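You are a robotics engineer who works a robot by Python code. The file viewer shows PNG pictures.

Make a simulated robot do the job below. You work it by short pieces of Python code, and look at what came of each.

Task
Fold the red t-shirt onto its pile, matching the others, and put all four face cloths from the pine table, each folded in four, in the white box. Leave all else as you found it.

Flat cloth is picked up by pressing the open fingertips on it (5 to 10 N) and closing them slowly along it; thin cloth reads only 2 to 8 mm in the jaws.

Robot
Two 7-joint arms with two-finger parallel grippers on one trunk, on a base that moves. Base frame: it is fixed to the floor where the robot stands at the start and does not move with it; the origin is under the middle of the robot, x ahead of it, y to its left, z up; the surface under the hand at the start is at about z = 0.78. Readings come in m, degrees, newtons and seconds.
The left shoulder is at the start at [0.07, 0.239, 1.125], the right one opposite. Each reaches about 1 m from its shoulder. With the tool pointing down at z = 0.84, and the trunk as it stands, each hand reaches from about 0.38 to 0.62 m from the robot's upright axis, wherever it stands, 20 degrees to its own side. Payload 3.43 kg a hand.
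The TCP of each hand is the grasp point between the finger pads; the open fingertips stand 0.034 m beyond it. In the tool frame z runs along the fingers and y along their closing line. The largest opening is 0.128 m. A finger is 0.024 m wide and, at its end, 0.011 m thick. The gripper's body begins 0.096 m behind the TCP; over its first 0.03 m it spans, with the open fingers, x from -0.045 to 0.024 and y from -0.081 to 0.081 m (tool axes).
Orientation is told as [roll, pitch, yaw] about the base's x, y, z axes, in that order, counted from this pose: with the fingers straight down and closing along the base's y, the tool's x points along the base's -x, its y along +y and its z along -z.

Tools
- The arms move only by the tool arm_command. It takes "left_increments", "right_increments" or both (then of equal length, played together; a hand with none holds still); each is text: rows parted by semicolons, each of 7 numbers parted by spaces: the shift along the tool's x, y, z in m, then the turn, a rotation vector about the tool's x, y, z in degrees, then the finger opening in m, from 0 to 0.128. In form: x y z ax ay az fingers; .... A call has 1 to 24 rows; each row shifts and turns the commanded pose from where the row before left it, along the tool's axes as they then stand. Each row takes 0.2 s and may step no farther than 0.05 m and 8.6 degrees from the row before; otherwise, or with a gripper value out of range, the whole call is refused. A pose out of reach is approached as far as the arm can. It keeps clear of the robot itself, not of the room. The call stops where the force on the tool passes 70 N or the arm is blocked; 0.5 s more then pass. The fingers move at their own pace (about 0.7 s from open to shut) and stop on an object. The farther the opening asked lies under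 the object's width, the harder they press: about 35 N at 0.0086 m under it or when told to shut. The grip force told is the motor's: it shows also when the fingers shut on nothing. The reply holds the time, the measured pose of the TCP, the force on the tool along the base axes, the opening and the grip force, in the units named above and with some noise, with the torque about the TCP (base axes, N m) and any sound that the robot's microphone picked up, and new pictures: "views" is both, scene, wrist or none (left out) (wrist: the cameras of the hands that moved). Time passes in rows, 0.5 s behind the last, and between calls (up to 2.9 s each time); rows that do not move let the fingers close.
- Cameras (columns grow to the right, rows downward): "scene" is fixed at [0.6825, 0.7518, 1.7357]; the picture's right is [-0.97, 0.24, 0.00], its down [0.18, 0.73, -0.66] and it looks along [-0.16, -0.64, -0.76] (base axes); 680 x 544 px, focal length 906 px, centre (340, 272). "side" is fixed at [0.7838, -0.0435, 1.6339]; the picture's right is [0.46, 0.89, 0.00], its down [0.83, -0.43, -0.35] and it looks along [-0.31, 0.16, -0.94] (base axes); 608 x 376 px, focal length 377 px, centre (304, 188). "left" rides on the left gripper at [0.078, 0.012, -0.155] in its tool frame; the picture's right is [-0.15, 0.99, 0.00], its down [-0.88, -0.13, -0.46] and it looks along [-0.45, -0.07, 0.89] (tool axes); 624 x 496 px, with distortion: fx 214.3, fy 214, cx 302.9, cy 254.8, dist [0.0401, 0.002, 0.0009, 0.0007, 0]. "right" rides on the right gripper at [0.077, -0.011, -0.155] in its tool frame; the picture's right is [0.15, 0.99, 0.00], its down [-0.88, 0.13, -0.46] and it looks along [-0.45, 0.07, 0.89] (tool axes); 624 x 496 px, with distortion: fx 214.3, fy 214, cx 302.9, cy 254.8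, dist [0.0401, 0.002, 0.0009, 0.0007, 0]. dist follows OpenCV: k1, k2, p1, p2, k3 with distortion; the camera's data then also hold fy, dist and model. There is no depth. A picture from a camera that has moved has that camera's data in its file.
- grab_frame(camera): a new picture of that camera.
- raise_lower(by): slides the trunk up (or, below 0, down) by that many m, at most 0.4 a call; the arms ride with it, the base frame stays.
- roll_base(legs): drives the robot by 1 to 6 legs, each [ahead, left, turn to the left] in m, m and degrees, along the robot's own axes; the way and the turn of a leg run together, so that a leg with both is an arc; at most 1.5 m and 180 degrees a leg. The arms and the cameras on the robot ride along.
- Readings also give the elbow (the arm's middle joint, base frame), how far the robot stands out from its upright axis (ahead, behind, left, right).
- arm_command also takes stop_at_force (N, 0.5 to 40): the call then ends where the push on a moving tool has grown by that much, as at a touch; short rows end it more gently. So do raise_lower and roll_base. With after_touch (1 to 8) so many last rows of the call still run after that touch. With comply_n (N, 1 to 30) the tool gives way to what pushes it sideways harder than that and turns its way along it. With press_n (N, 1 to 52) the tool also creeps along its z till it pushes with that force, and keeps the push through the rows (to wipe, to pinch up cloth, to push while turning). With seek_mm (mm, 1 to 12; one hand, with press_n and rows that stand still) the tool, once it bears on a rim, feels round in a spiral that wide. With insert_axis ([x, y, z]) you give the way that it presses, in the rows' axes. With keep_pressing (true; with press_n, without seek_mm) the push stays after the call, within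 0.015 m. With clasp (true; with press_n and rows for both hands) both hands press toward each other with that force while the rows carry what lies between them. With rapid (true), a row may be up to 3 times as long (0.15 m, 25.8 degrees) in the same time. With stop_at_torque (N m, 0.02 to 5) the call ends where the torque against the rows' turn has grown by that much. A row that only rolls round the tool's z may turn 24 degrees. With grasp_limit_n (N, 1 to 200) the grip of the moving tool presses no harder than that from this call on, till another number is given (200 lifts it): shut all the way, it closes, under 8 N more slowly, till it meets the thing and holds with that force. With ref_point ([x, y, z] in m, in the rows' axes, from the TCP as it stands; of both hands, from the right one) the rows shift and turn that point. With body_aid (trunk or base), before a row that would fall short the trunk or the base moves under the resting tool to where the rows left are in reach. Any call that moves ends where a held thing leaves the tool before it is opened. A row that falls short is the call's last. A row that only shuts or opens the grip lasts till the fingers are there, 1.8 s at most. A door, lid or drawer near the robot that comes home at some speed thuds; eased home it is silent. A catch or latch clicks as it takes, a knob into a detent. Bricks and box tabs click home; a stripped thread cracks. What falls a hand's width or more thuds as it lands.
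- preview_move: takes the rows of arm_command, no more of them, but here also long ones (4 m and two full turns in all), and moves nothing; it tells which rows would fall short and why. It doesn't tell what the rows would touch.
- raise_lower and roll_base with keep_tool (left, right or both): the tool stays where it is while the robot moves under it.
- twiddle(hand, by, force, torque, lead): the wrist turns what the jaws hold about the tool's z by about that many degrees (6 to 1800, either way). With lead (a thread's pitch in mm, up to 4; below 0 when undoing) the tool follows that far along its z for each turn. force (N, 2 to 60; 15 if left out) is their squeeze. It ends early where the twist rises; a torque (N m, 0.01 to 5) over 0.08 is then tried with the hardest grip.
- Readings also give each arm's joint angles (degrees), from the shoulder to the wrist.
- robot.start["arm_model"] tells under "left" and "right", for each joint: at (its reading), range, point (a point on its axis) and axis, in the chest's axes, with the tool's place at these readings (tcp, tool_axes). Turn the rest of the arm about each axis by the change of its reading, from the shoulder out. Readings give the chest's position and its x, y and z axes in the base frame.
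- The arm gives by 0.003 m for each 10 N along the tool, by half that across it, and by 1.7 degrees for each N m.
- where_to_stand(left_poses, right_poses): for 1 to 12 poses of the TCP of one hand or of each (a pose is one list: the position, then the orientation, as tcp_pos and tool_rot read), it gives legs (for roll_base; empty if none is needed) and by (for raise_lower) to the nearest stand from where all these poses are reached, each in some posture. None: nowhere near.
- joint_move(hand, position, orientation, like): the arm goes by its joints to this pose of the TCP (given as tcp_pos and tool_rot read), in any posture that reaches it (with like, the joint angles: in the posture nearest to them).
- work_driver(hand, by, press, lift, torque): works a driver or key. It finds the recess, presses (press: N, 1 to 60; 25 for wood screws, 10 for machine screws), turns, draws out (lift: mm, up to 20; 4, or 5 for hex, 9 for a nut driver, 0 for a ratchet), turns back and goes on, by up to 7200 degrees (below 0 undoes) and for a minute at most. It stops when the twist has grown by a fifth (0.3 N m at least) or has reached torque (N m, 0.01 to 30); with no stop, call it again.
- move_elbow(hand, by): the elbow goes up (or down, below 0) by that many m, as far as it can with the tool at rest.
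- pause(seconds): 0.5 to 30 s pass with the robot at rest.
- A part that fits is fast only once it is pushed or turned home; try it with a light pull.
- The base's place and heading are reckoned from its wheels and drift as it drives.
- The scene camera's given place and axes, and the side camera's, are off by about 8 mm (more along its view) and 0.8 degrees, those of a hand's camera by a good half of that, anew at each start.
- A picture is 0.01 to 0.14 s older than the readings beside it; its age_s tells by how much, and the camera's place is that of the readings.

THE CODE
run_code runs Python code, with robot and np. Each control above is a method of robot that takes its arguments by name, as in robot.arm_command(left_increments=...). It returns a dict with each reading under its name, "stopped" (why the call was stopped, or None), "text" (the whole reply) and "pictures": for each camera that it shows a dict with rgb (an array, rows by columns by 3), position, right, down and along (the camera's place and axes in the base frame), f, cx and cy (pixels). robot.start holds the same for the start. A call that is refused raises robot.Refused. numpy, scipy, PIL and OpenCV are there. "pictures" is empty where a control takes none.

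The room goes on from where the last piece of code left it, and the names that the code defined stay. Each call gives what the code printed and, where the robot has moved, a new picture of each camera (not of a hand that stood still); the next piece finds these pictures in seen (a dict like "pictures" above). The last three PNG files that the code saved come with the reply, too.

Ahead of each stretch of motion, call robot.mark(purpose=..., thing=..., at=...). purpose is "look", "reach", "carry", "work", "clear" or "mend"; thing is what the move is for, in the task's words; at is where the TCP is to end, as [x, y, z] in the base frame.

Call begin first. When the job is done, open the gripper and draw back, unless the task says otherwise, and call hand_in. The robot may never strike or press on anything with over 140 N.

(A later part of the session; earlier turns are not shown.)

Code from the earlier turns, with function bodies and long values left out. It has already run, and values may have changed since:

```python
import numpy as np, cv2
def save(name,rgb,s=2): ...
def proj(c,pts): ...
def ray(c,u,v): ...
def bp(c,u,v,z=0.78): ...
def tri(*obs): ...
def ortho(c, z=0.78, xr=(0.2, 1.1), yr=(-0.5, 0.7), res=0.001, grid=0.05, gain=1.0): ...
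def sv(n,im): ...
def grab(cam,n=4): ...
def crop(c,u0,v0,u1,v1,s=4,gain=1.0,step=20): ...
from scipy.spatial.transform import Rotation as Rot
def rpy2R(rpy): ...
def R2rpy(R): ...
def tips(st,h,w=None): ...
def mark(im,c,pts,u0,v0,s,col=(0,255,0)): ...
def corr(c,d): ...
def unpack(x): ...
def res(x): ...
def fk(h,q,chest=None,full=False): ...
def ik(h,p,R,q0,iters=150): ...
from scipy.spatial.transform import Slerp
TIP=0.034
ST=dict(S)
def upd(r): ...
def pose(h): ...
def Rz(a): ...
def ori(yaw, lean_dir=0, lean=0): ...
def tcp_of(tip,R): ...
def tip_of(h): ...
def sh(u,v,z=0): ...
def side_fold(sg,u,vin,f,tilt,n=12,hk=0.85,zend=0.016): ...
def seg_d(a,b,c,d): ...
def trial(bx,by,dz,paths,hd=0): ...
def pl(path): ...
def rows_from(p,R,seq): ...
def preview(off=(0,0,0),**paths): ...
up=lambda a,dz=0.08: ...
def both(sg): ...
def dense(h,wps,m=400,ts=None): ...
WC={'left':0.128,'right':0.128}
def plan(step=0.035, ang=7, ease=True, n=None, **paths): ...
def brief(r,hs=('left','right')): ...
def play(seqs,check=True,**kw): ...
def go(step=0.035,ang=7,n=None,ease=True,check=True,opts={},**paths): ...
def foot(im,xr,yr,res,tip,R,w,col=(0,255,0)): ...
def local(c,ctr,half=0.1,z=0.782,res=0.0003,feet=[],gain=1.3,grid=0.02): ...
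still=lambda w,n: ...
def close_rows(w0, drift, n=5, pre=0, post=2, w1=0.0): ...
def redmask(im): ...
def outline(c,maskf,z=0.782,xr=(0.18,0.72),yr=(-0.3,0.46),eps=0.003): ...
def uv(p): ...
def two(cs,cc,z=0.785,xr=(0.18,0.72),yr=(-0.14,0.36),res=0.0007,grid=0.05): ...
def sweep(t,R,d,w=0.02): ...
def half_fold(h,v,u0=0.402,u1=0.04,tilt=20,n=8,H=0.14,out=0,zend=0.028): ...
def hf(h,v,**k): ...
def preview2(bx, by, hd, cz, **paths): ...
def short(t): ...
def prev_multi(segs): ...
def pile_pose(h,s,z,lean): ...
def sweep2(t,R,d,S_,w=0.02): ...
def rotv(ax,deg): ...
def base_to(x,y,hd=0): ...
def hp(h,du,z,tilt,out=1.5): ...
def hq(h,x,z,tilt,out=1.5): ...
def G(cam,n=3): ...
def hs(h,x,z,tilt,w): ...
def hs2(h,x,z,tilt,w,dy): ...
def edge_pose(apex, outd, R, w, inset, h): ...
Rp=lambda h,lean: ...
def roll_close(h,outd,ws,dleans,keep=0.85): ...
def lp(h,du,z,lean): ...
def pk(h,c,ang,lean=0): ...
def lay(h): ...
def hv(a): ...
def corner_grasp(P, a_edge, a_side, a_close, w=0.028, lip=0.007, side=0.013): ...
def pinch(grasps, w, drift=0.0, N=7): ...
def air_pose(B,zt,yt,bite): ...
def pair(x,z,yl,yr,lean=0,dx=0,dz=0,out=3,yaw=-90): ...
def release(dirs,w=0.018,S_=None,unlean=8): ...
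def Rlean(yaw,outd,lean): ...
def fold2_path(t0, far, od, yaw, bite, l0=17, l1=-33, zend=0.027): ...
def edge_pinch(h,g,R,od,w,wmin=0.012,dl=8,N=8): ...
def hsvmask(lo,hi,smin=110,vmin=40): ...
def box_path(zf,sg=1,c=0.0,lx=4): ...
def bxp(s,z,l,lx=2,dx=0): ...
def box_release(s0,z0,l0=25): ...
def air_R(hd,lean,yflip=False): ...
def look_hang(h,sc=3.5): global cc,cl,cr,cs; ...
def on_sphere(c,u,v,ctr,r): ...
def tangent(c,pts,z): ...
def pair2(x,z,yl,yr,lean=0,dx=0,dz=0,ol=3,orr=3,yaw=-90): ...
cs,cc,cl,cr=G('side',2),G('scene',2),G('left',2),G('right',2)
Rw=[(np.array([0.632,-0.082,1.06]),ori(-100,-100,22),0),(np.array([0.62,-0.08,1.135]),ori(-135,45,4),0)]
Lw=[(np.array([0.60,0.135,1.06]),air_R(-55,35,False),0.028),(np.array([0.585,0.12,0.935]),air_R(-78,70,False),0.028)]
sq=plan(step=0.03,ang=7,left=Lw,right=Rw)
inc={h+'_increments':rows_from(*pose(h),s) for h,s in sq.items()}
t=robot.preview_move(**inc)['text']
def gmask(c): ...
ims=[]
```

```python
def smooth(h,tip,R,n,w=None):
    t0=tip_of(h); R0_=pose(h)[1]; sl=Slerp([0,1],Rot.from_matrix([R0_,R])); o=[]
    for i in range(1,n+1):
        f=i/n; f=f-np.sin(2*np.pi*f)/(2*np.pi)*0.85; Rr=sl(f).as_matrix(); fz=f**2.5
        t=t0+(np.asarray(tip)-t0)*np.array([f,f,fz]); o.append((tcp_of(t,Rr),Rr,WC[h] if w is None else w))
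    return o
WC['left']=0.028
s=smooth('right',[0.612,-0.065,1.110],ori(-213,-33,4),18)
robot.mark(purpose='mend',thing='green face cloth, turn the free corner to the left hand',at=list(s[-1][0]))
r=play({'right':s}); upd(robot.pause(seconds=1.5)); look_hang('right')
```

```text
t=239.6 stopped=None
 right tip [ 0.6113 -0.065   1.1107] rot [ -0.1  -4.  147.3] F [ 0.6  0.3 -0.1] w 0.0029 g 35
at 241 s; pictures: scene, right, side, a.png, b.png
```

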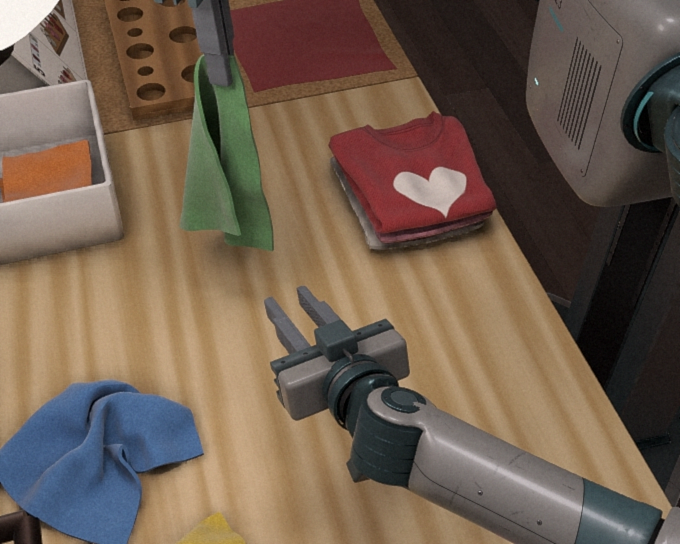

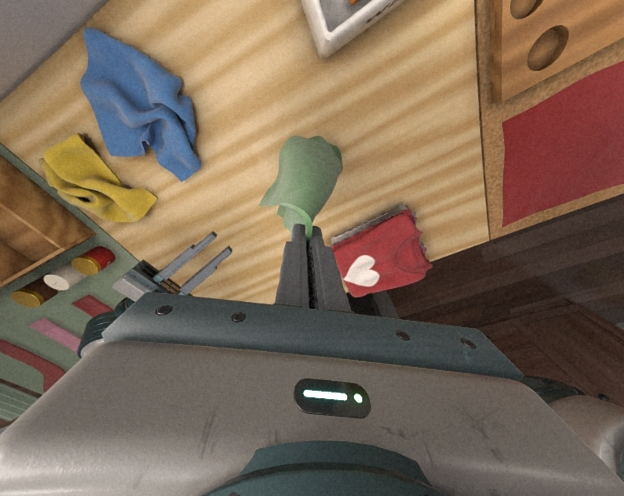

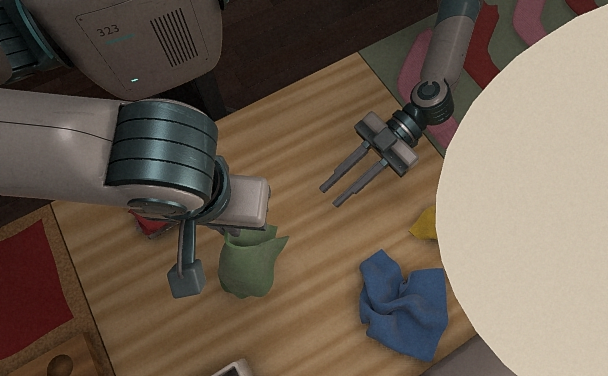

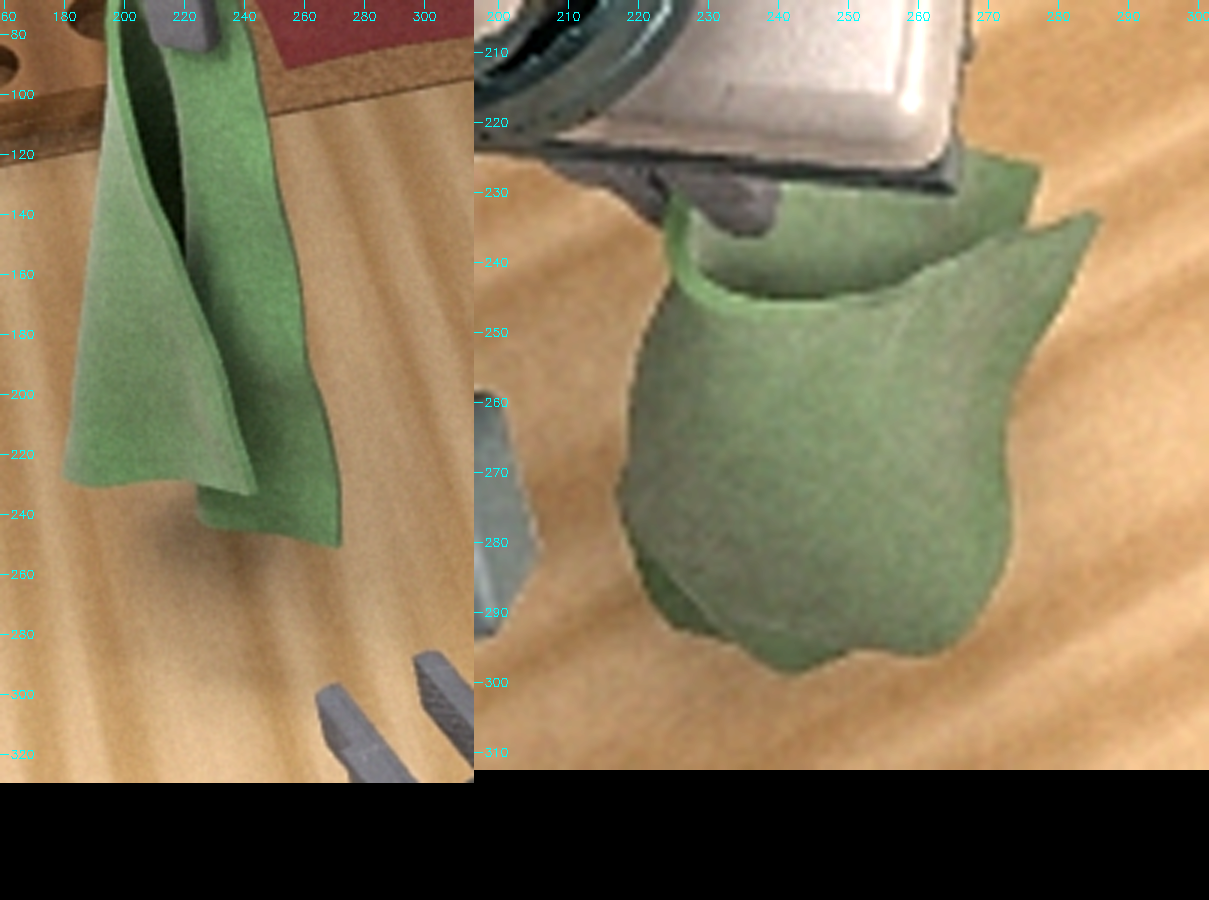

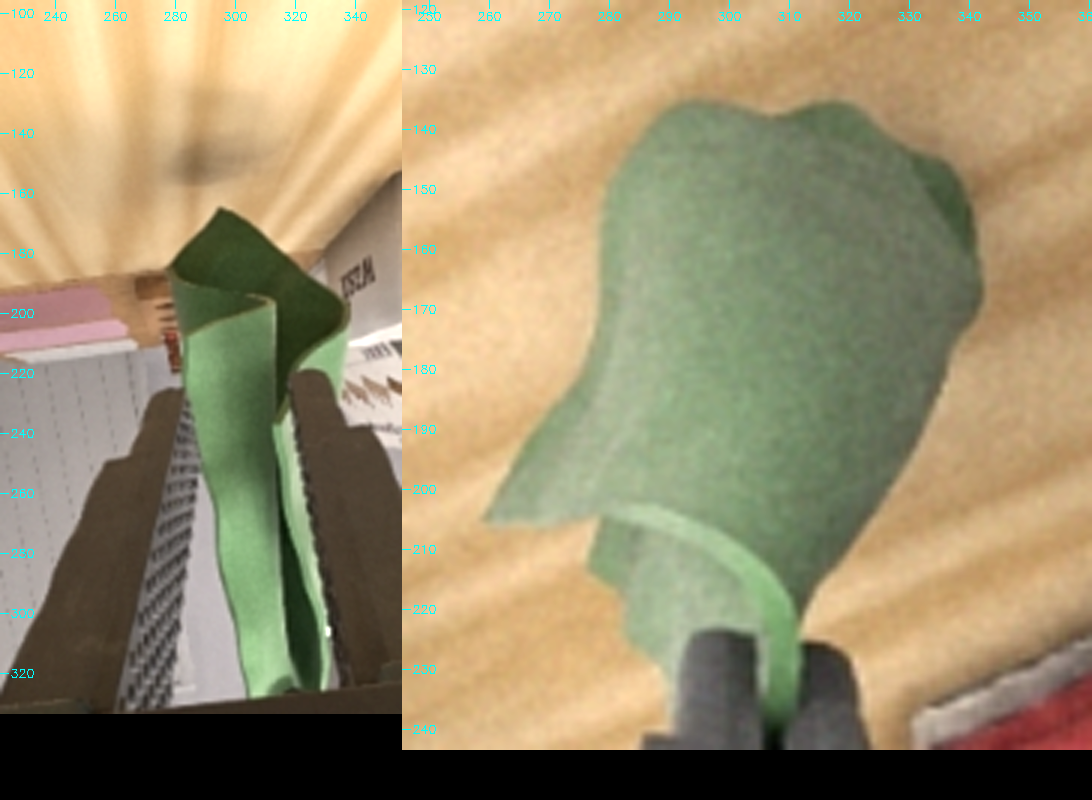

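```python
Ap,e=tri((cc,243,233),(cs,285.7,233),(cr,259.5,204.5),(cl,314,237)); print('A',Ap,e)
print('other',tri((cc,272,250.5),(cs,277.5,226),(cl,283.5,206.5)))
print('bottom',tri((cl,295,165),(cs,242,298.5)),tri((cl,295,165),(cr,316,135)))
def match(c1,pts1,c2,poly2,zr):
    poly2=np.array(poly2,float); k=np.linspace(0,len(poly2)-1,300); P=np.stack([np.interp(k,np.arange(len(poly2)),poly2[:,j]) for j in(0,1)],1); o=[]
    for u,v in pts1:
        zs=np.arange(*zr,0.001); p=np.array([bp(c1,u,v,z) for z in zs]); q=proj(c2,p)
        d=np.linalg.norm(q[:,None]-P[None],axis=2).min(1); i=np.nanargmin(d); o.append(p[i]); print((u,v),p[i],round(d[i],2))
    return o
print('upper'); match(cs,[(280,234.5),(274,236),(268,238.5),(260,242)],cc,[(243,233),(237,212),(233,195),(226,175),(217,150),(205,120)],(0.88,1.1))
print('lower'); match(cs,[(283,240),(279,248),(275,255),(272.5,264)],cc,[(243,233),(230,229.5),(215,228.5),(200,230),(185,231)],(0.85,0.95))
tr=[]
for i in range(14):
    c=G('right',1); m=gmask(c)[180:235,240:280]; ys,xs=np.nonzero(m); j=np.argmin(xs-0.3*ys); tr.append((xs[j]+240,ys[j]+180))
print([tuple(map(int,a)) for a in tr])
```

```text
A [0.617  0.0142 0.9432] [0.0011695351789658259, 0.002396463336301398, 0.00466566362856812, 0.0012043481108346152]
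other (array([0.5819, 0.0086, 0.8966]), [0.00044838186618239754, 0.0008890117947130431, 0.0010953353108350014])
bottom (array([ 0.6462, -0.1252,  0.8038]), [0.019187148415109413, 0.01918714841510925]) (array([ 0.6474, -0.1194,  0.8071]), [0.021179352522955604, 0.021179352522955528])
upper
(280, 234.5) [0.6193 0.0013 0.972 ] 0.09
(274, 236) [ 0.6209 -0.0101  0.988 ] 0.01
(268, 238.5) [ 0.6246 -0.0218  1.006 ] 0.14
(260, 242) [ 0.6291 -0.0364  1.027 ] 0.05
lower
(283, 240) [0.6228 0.0037 0.937 ] 0.02
(279, 248) [ 0.6312 -0.0093  0.929 ] 0.07
(275, 255) [ 0.6376 -0.0215  0.919 ] 0.22
(272.5, 264) [ 0.649 -0.033  0.91 ] 0.02
[(260, 201), (260, 201), (259, 201), (259, 201), (259, 201), (260, 201), (261, 201), (261, 201), (261, 202), (260, 199), (260, 200), (259, 200), (259, 201), (260, 199)]
at 242 s; pictures: none, as the robot has not moved
```

```python
Ap=np.array([0.6175,0.0135,0.9445]); eu=np.array([0.08,-0.48,0.87]); el=np.array([0.42,-0.77,-0.48])
Rg=air_R(-68,62,False); gA=Ap+0.024*el+0.013*eu-Rg[:,1]*np.sign(Rg[0,1])*0.002
print(gA,(Ap-gA)@Rg)
robot.mark(purpose='mend',thing='green face cloth, second corner',at=list(tcp_of(gA,Rg)))
sq=plan(step=0.02,left=[(gA-Rg[:,2]*0.06,Rg,0.03),(gA,Rg,0.03)])['left']
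sq+=[(sq[-1][0],Rg,w) for w in(0.015,0,0,0)]
r=play({'left':sq})
cs,cc,cl,cr=G('side',1),G('scene',1),G('left',1),G('right',1)
sv('a.png',np.hstack([crop(cs,230,190,330,290,7,1.8,10),crop(cc,170,140,310,280,5,1.3,10)]))
sv('b.png',np.hstack([crop(cl,250,170,360,280,6,1.4,10),crop(cr,210,160,320,270,6,1.3,10)]))
```

```text
[ 0.6268 -0.012   0.9443] [ 0.0125  0.0009 -0.024 ]
t=245.6 stopped=None
 left tip [ 0.6267 -0.0125  0.9443] rot [ -0.4 -61.9 -67.8] F [ 0.4 -1.3  0.7] w 0.0029 g 35
at 246 s; pictures: scene, left, side, a.png, b.png
```

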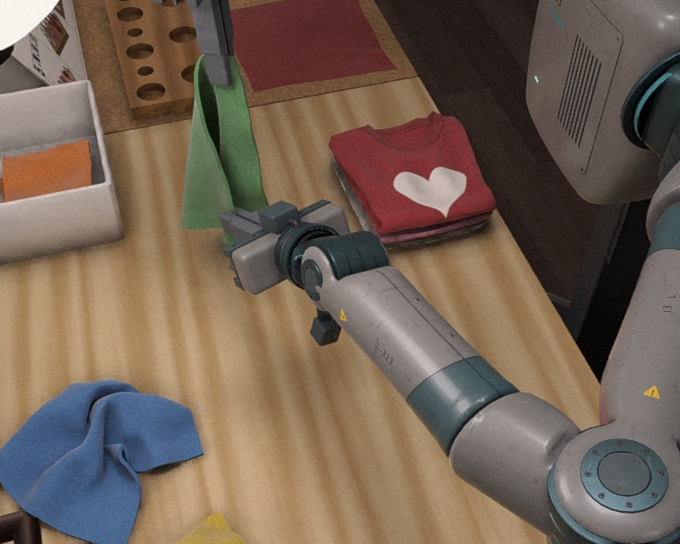

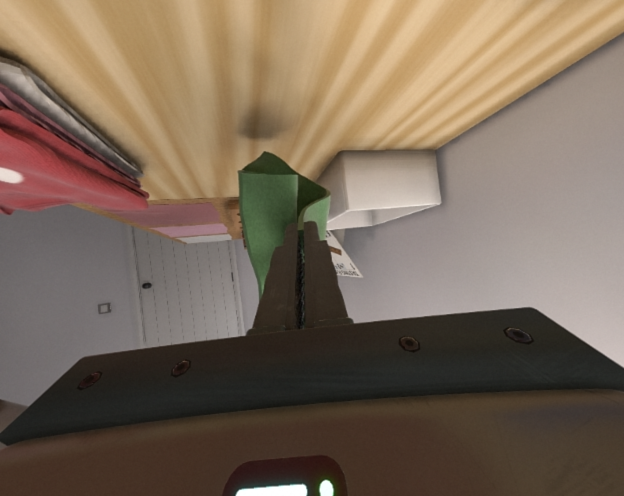

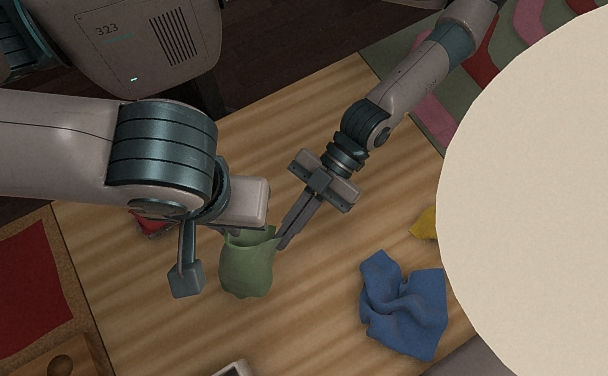

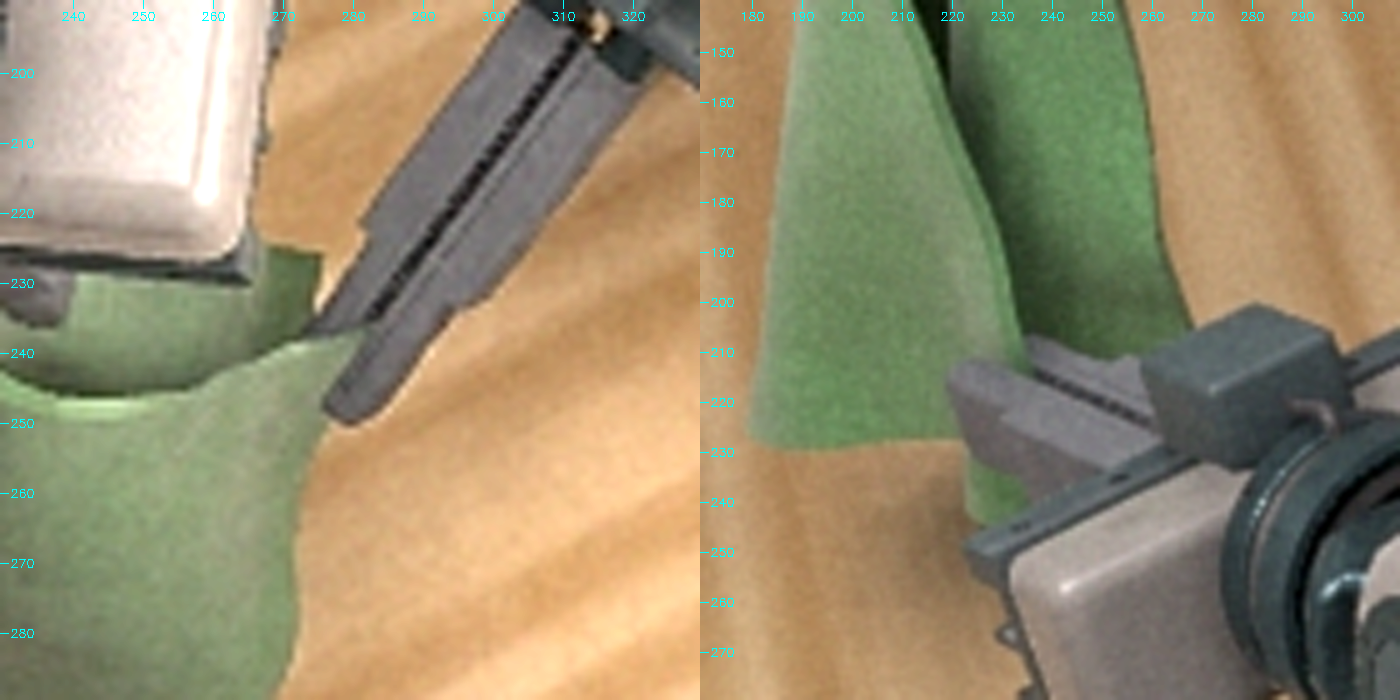

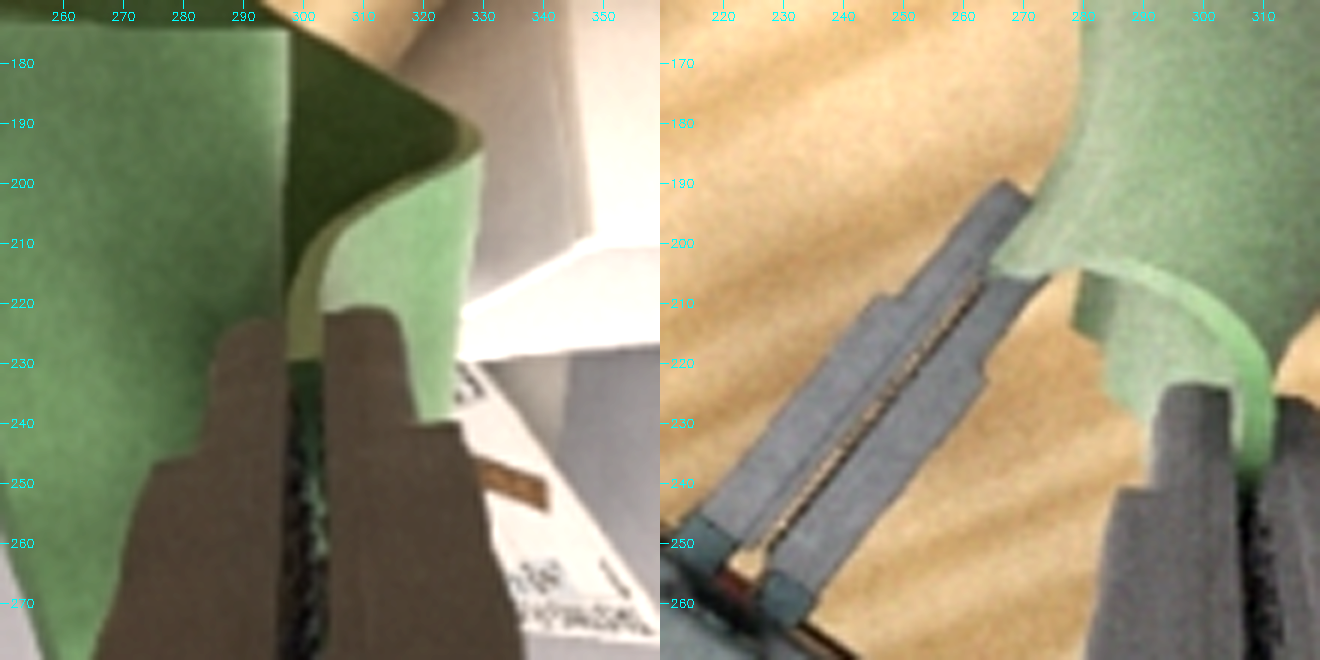

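```python
l,r_=pair(0.69,1.04,0.113,-0.113,lean=-10,dz=-0.004)
Lw=[(np.array([0.635,0.045,0.972]),air_R(-78,42,False),0),(np.array([0.66,0.09,1.015]),air_R(-86,18,False),0),l]
Rw=[(np.array([0.62,-0.082,1.105]),ori(-168,12,2),0),(np.array([0.65,-0.103,1.075]),rotv([0,1,0],-3)@ori(-122),0),r_]
sq=plan(step=0.03,ang=7,left=Lw,right=Rw)
print(len(sq['left']),[round(float(np.linalg.norm((a[0]+TIP*a[1][:,2])-(b[0]+TIP*b[1][:,2]))),3) for a,b in zip(sq['left'],sq['right'])])
robot.mark(purpose='work',thing='green face cloth, spread it by two corners',at=list(sq['left'][-1][0]))
r=play(sq)
cs,cc,cl,cr=G('side',1),G('scene',1),G('left',1),G('right',1)
```

```text
20 [0.175, 0.176, 0.177, 0.178, 0.18, 0.182, 0.184, 0.186, 0.188, 0.19, 0.192, 0.195, 0.198, 0.202, 0.206, 0.21, 0.215, 0.22, 0.224, 0.226]
t=250.7 stopped=None
 left tip [0.6899 0.1121 1.0404] rot [ 10.1  -2.9 -90.3] F [-0.5 -1.8 -0.5] w 0.0027 g 35
 right tip [ 0.6898 -0.1135  1.0364] rot [ 10.    3.1 -89.4] F [0.7 2.1 0.1] w 0.0029 g 35
at 251 s; pictures: scene, right, left, side
```

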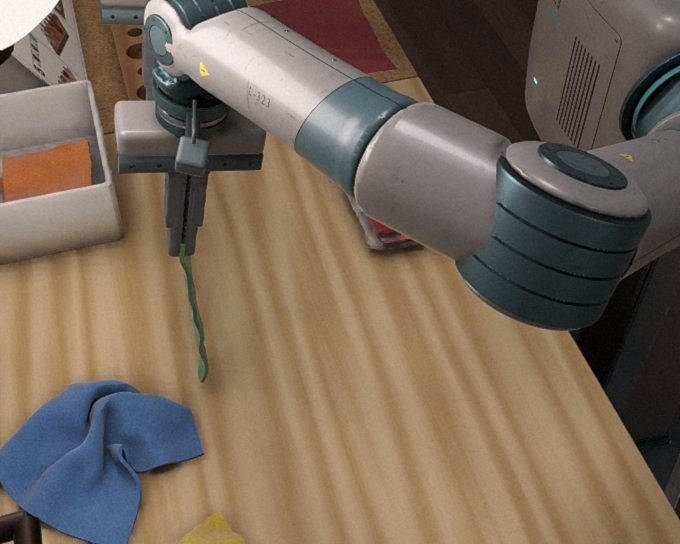

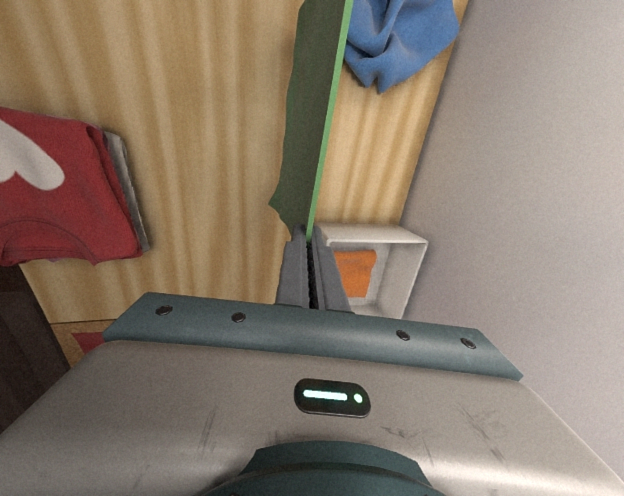

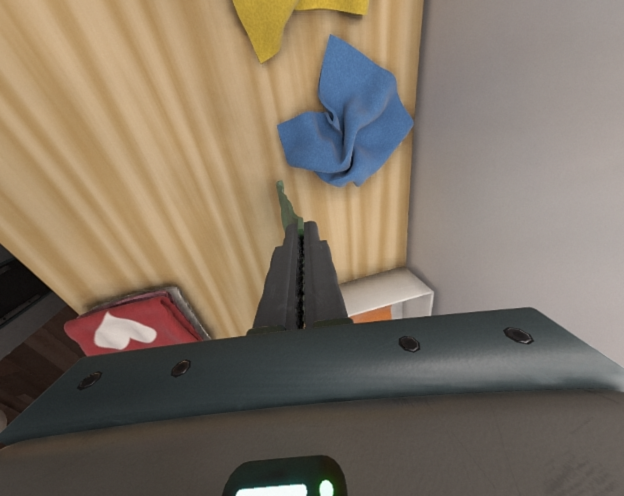

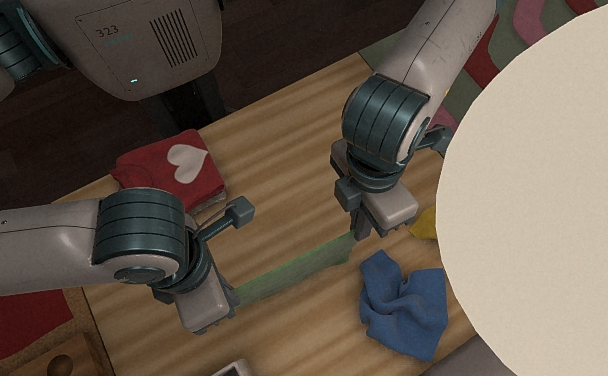

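```python
W=[pair(x,z,0.1115,-0.1125,lean=ln,dz=-0.003) for x,z,ln in[(0.675,1.022,-10),(0.645,1.0,-9),(0.59,0.96,-7),(0.535,0.912,-4),(0.48,0.868,0)]]
robot.mark(purpose='work',thing='green face cloth, lay and fold in half',at=list(tcp_of(W[-1][0][0],W[-1][0][1])))
r=go(step=0.025,left=[w[0] for w in W],right=[w[1] for w in W])
cs,cc,cl,cr=G('side',2),G('scene',2),G('left',2),G('right',2)
sv('a.png',two(cs,cc,0.784,(0.42,0.76),(-0.2,0.2),0.0005,0.02))
sv('b.png',np.hstack([ortho(cl,0.784,(0.42,0.76),(-0.2,0.2),0.0005,0.02),ortho(cr,0.784,(0.42,0.76),(-0.2,0.2),0.0005,0.02)]))
```

```text
t=255.0 stopped=None
 left tip [0.4807 0.113  0.868 ] rot [  0.2  -2.9 -90.3] F [ 0.  -2.1 -0.6] w 0.0027 g 35
 right tip [ 0.4797 -0.1121  0.8647] rot [  0.    2.9 -90.3] F [1.  2.3 0.2] w 0.0029 g 35
at 255 s; pictures: scene, right, left, side, a.png, b.png
```

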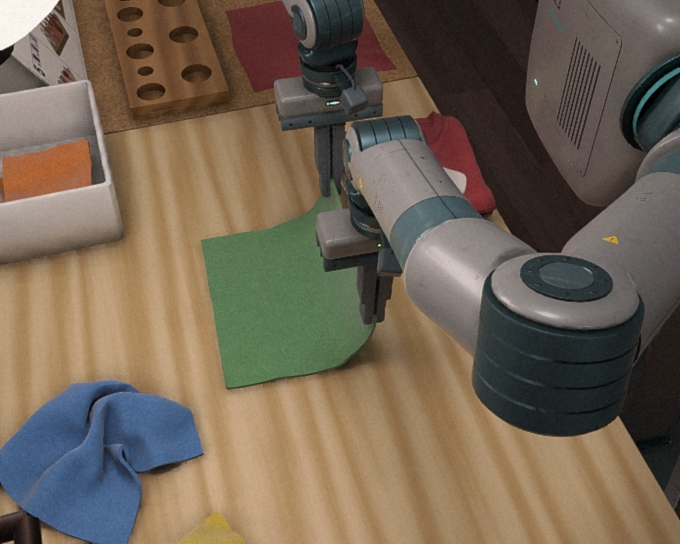

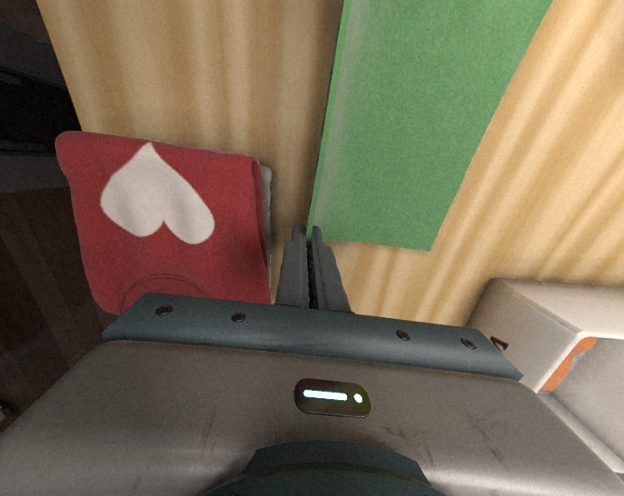

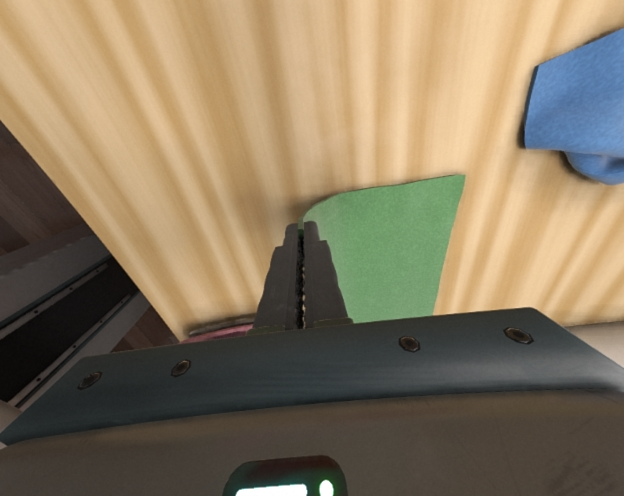

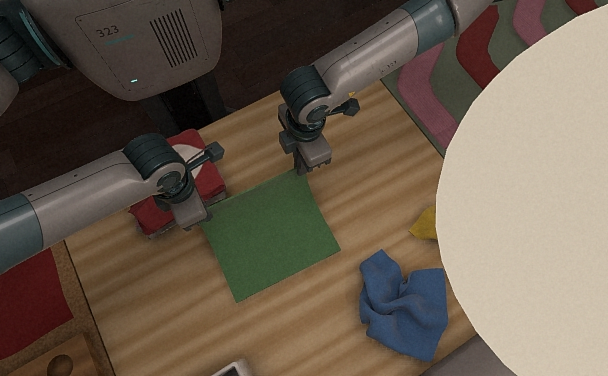

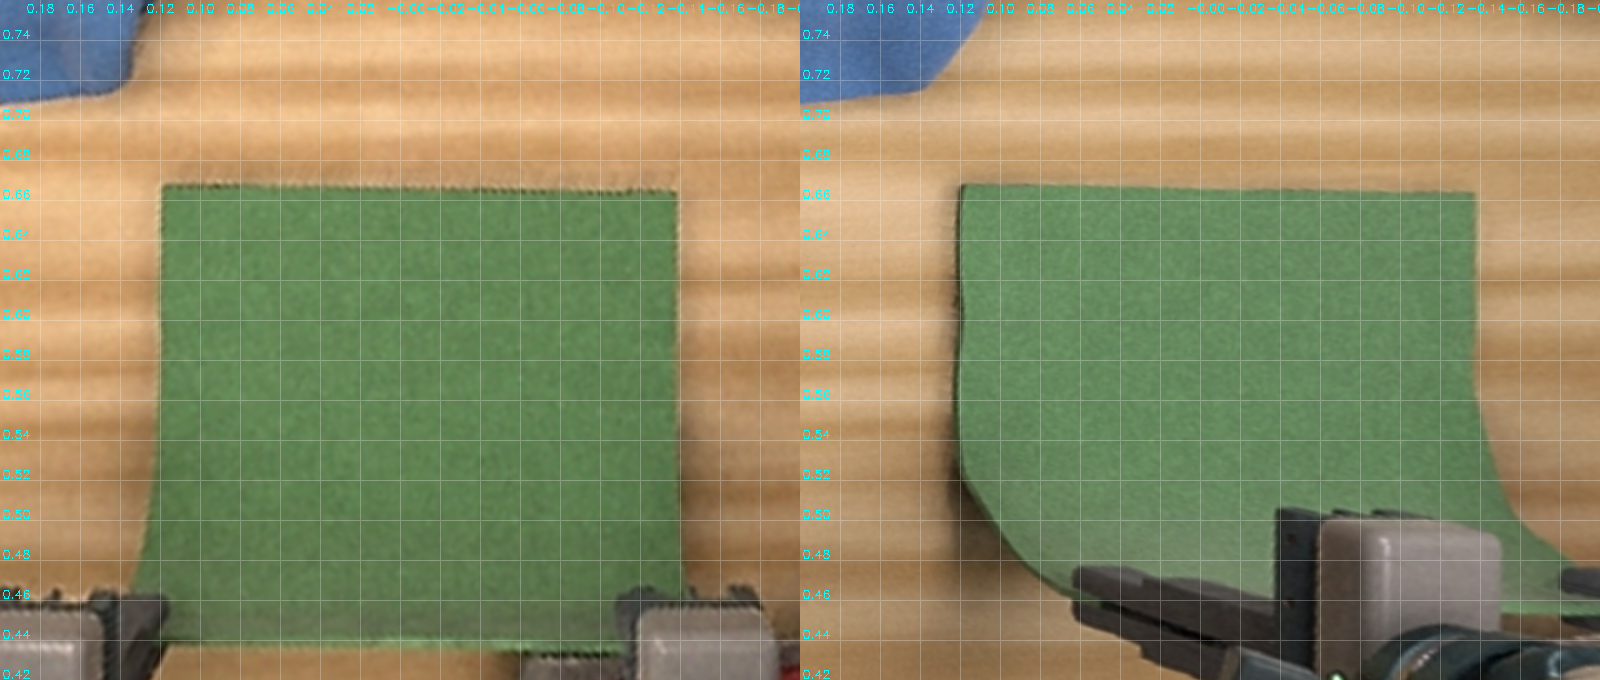

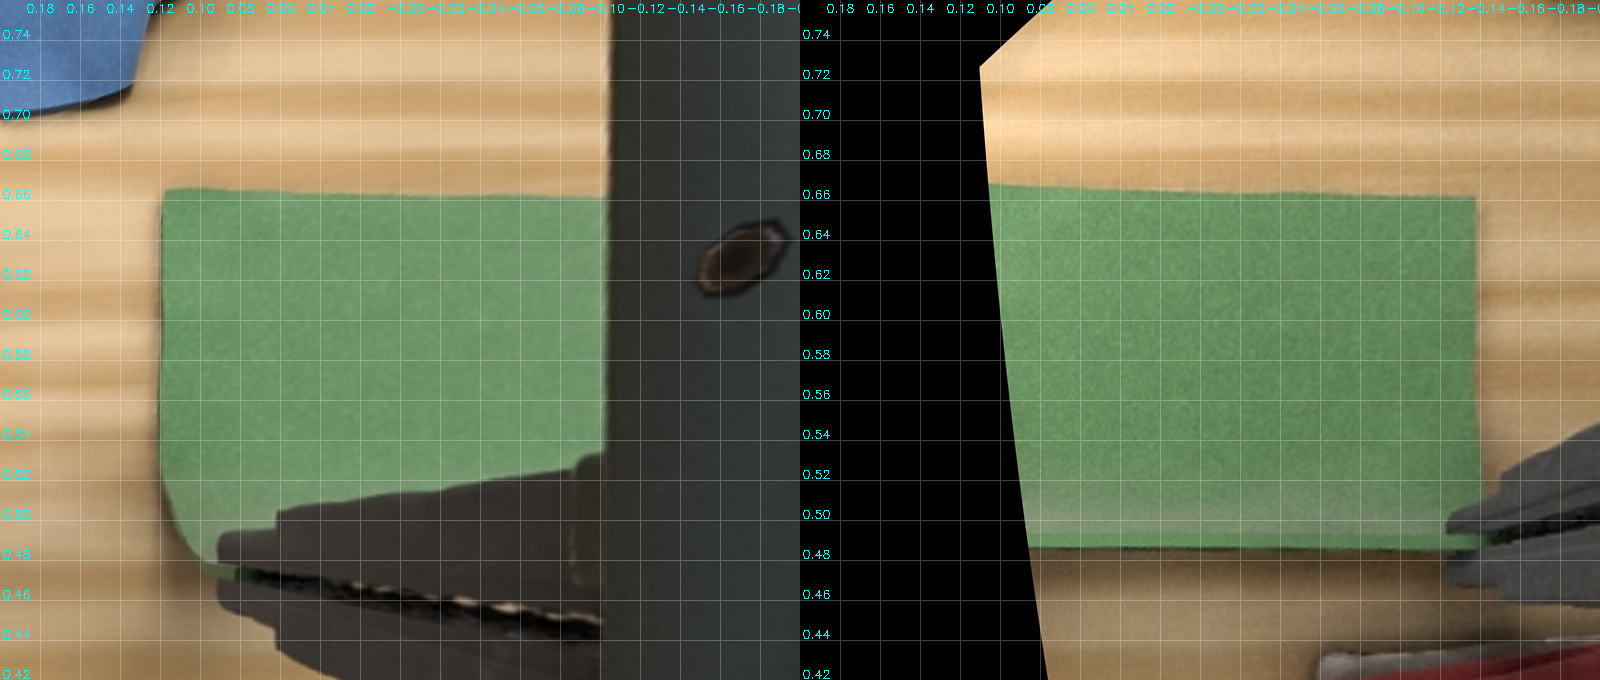

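```python
def fold1(xl,xr,yl,yr,lean=33):
    x0=tip_of('left')[0]; yl0=tip_of('left')[1]; yr0=tip_of('right')[1]; W=[]
    for f,z,ln in[(0.18,0.876,0.15),(0.47,0.872,0.42),(0.76,0.842,0.75),(1,0.799,1)]:
        W.append(pair(x0+(xl-x0)*f,z,yl0+(yl-yl0)*min(1,2*f),yr0+(yr-yr0)*min(1,2*f),lean=lean*ln,dx=(xr-xl)*f))
    return W
W=fold1(0.650,0.641,0.107,-0.117)
e1=pair(0.697,0.811,0.107,-0.117,lean=30,dx=-0.009); e2=pair(0.708,0.847,0.107,-0.117,lean=25,dx=-0.009)
print(preview2(*ST['robot x, y, heading'],ST['chest position'][2],left=[w[0] for w in W]+[e1[0],e2[0]],right=[w[1] for w in W]+[e1[1],e2[1]]))
```

```text
every row is in reach
at 255 s; pictures: scene, side
```

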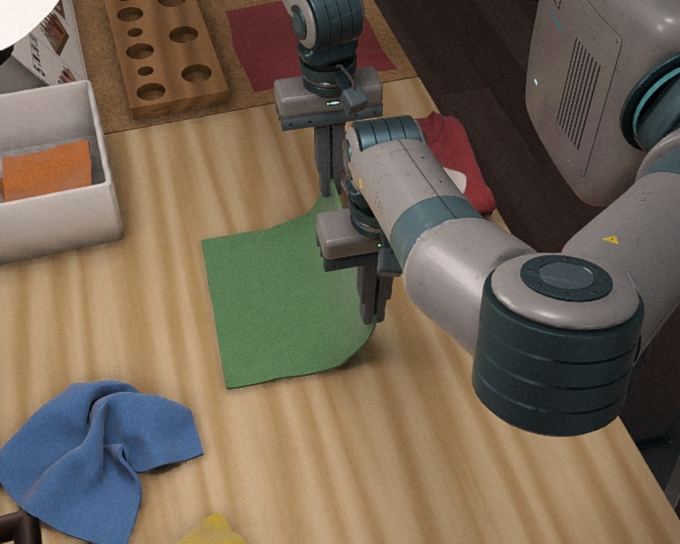

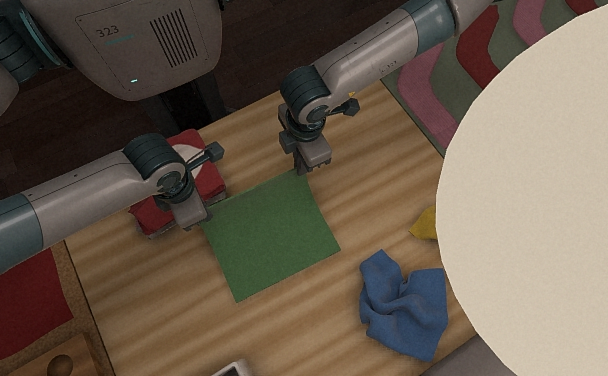

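```python
print('box rim corners',bp(cs,246,359,0.877),bp(cc,107,183,0.877),bp(cc,0,203,0.877))
def fold1(xl,xr,yl,yr,lean=30,orr=-5):
    x0=tip_of('left')[0]; yl0=tip_of('left')[1]; yr0=tip_of('right')[1]; W=[]
    for f,z,ln in[(0.18,0.876,0.15),(0.47,0.872,0.42),(0.76,0.842,0.75),(1,0.799,1)]:
        W.append(pair2(x0+(xl-x0)*f,z,yl0+(yl-yl0)*min(1,2*f),yr0+(yr-yr0)*min(1,2*f),lean=lean*ln,dx=(xr-xl)*f,orr=3+(orr-3)*ln))
    return W
W=fold1(0.650,0.641,0.107,-0.117)
r=go(step=0.022,left=[w[0] for w in W],right=[w[1] for w in W],opts={})
cs,cc,cl,cr=G('side',1),G('scene',1),G('left',1),G('right',1)
sv('a.png',two(cs,cc,0.79,(0.48,0.76),(-0.2,0.2),0.0005,0.02))
sv('b.png',np.hstack([ortho(cl,0.79,(0.48,0.76),(-0.2,0.2),0.0005,0.02),ortho(cr,0.79,(0.48,0.76),(-0.2,0.2),0.0005,0.02)]))
```

```text
box rim corners [ 0.7761 -0.1505  0.877 ] [ 0.7738 -0.1828  0.877 ] [ 0.9145 -0.1775  0.877 ]
t=258.6 stopped=None
 left tip [0.6493 0.108  0.7977] rot [-30.2  -2.6 -88.2] F [ 0.5 -0.6  0.3] w 0.0027 g 35
 right tip [ 0.641  -0.1164  0.7994] rot [-30.2  -4.3 -87.5] F [-0.4  1.5 -0.8] w 0.0029 g 35
at 259 s; pictures: scene, right, left, side, a.png, b.png
```

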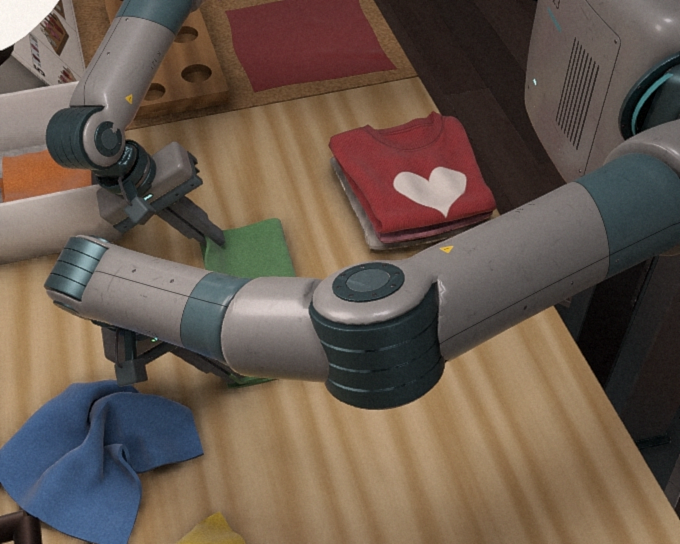

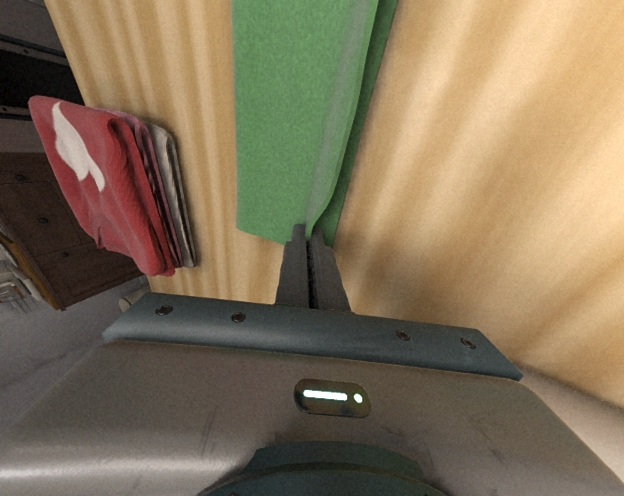

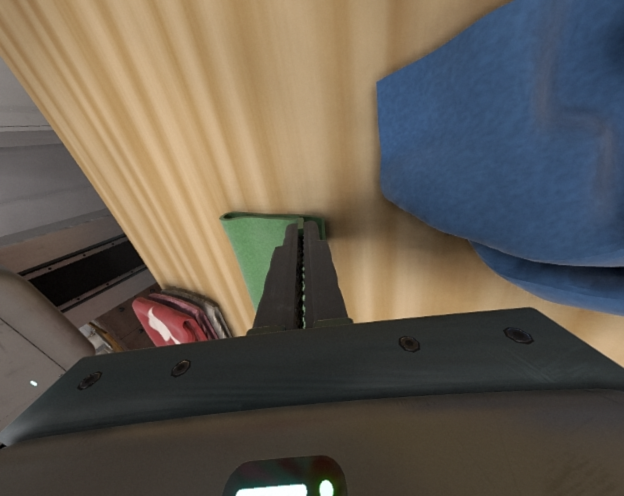

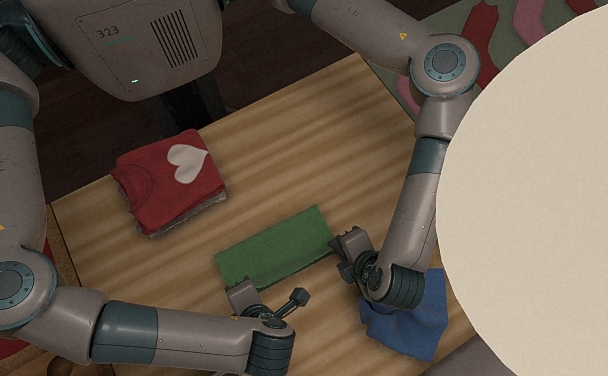

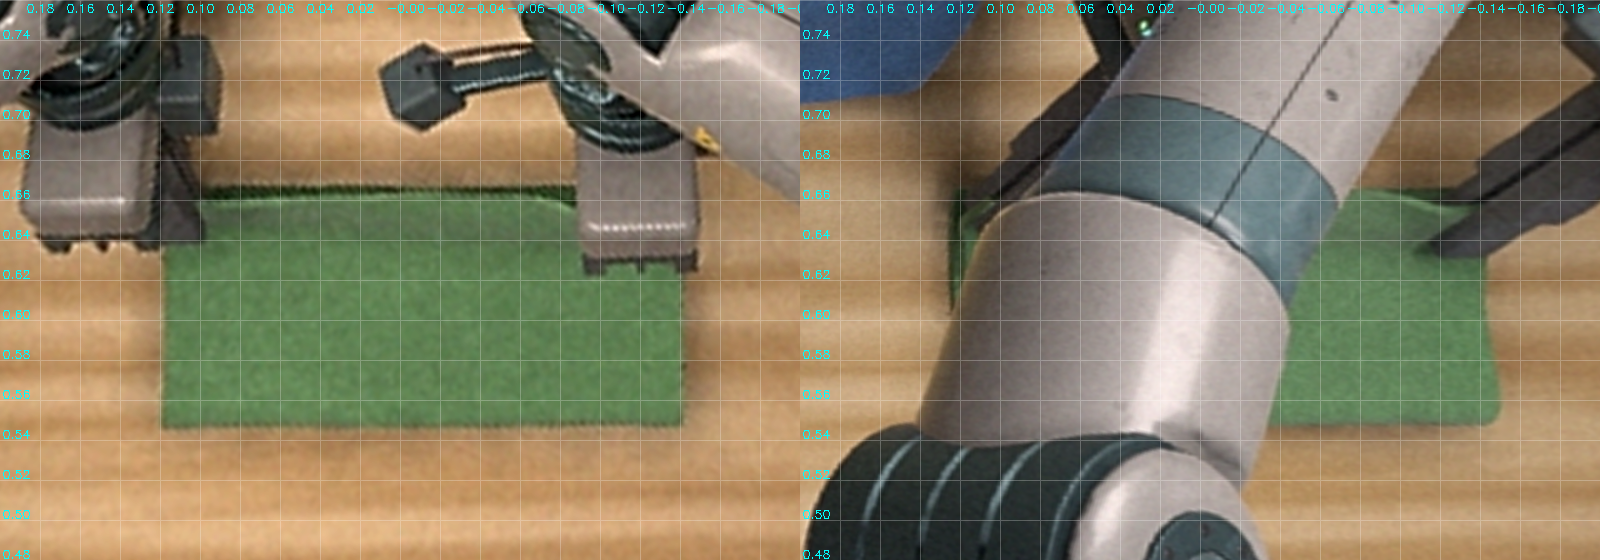

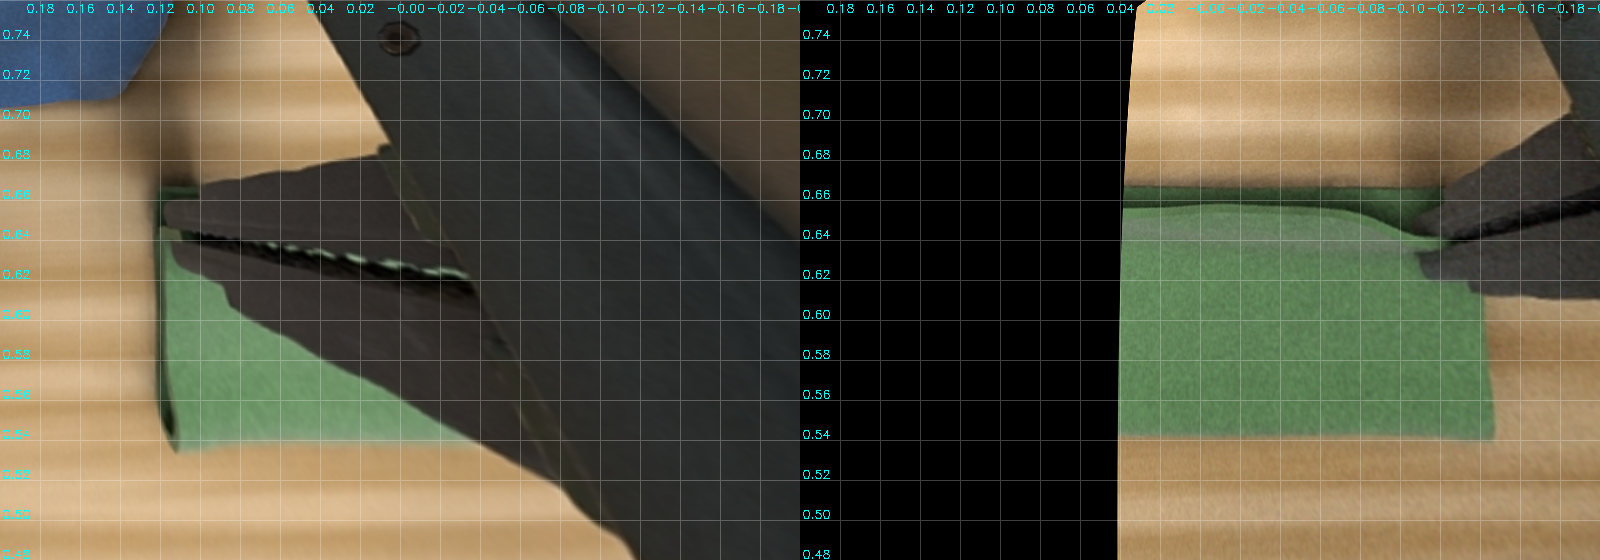

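```python
robot.mark(purpose='clear',thing='green face cloth',at=list(pose('left')[0]+[0.058,0,0.048]))
r=release({'left':hv(0),'right':hv(0)})
od=hv(90); Re=Rlean(0,od,10); g=edge_pose(np.array([0.606,0.119]),od,Re,0.036,0.029,0.008); print(g)
robot.mark(purpose='reach',thing='green face cloth, end of the strip',at=list(tcp_of(g,Re)))
r=go(step=0.035,left=[(np.array([0.67,0.115,0.872]),rotv([0,1,0],10)@ori(-50,90,5),0.03),(g+np.array([0,0.004,0.045]),Re,0.036)],
     right=[(np.array([0.665,-0.2,0.905]),rotv([0,1,0],8)@ori(-55),0.03),(np.array([0.60,-0.40,0.93]),ori(0),0.042)])
cs,cc,cl,cr=G('side',2),G('scene',2),G('left',2),G('right',1)
sv('a.png',two(cs,cc,0.788,(0.50,0.72),(-0.2,0.2),0.0005,0.02))
sv('b.png',local(cl,(0.606,0.09),0.1,0.788,0.0003,feet=[(g,Re,0.036)]))
```

```text
t=261.1 stopped=None
 left tip [0.7072 0.1075 0.8461] rot [-22.5  -2.9 -88.7] F [ 1.  -0.5 -0.7] w 0.0178 g 0
 right tip [ 0.699  -0.1165  0.8474] rot [-22.1  -4.4 -88. ] F [-0.4  0.2 -0.8] w 0.0179 g 0
[0.606  0.1077 0.7849]
t=265.5 stopped=None
 left tip [0.6062 0.1118 0.8291] rot [-10.   -0.4  -0.1] F [ 0.3 -0.3  0. ] w 0.0348 g 0
 right tip [ 0.5998 -0.3999  0.9306] rot [-0.3 -0.1 -0.3] F [0.4 0.4 0.2] w 0.0419 g 0
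at 266 s; pictures: scene, right, left, side, a.png, b.png
```

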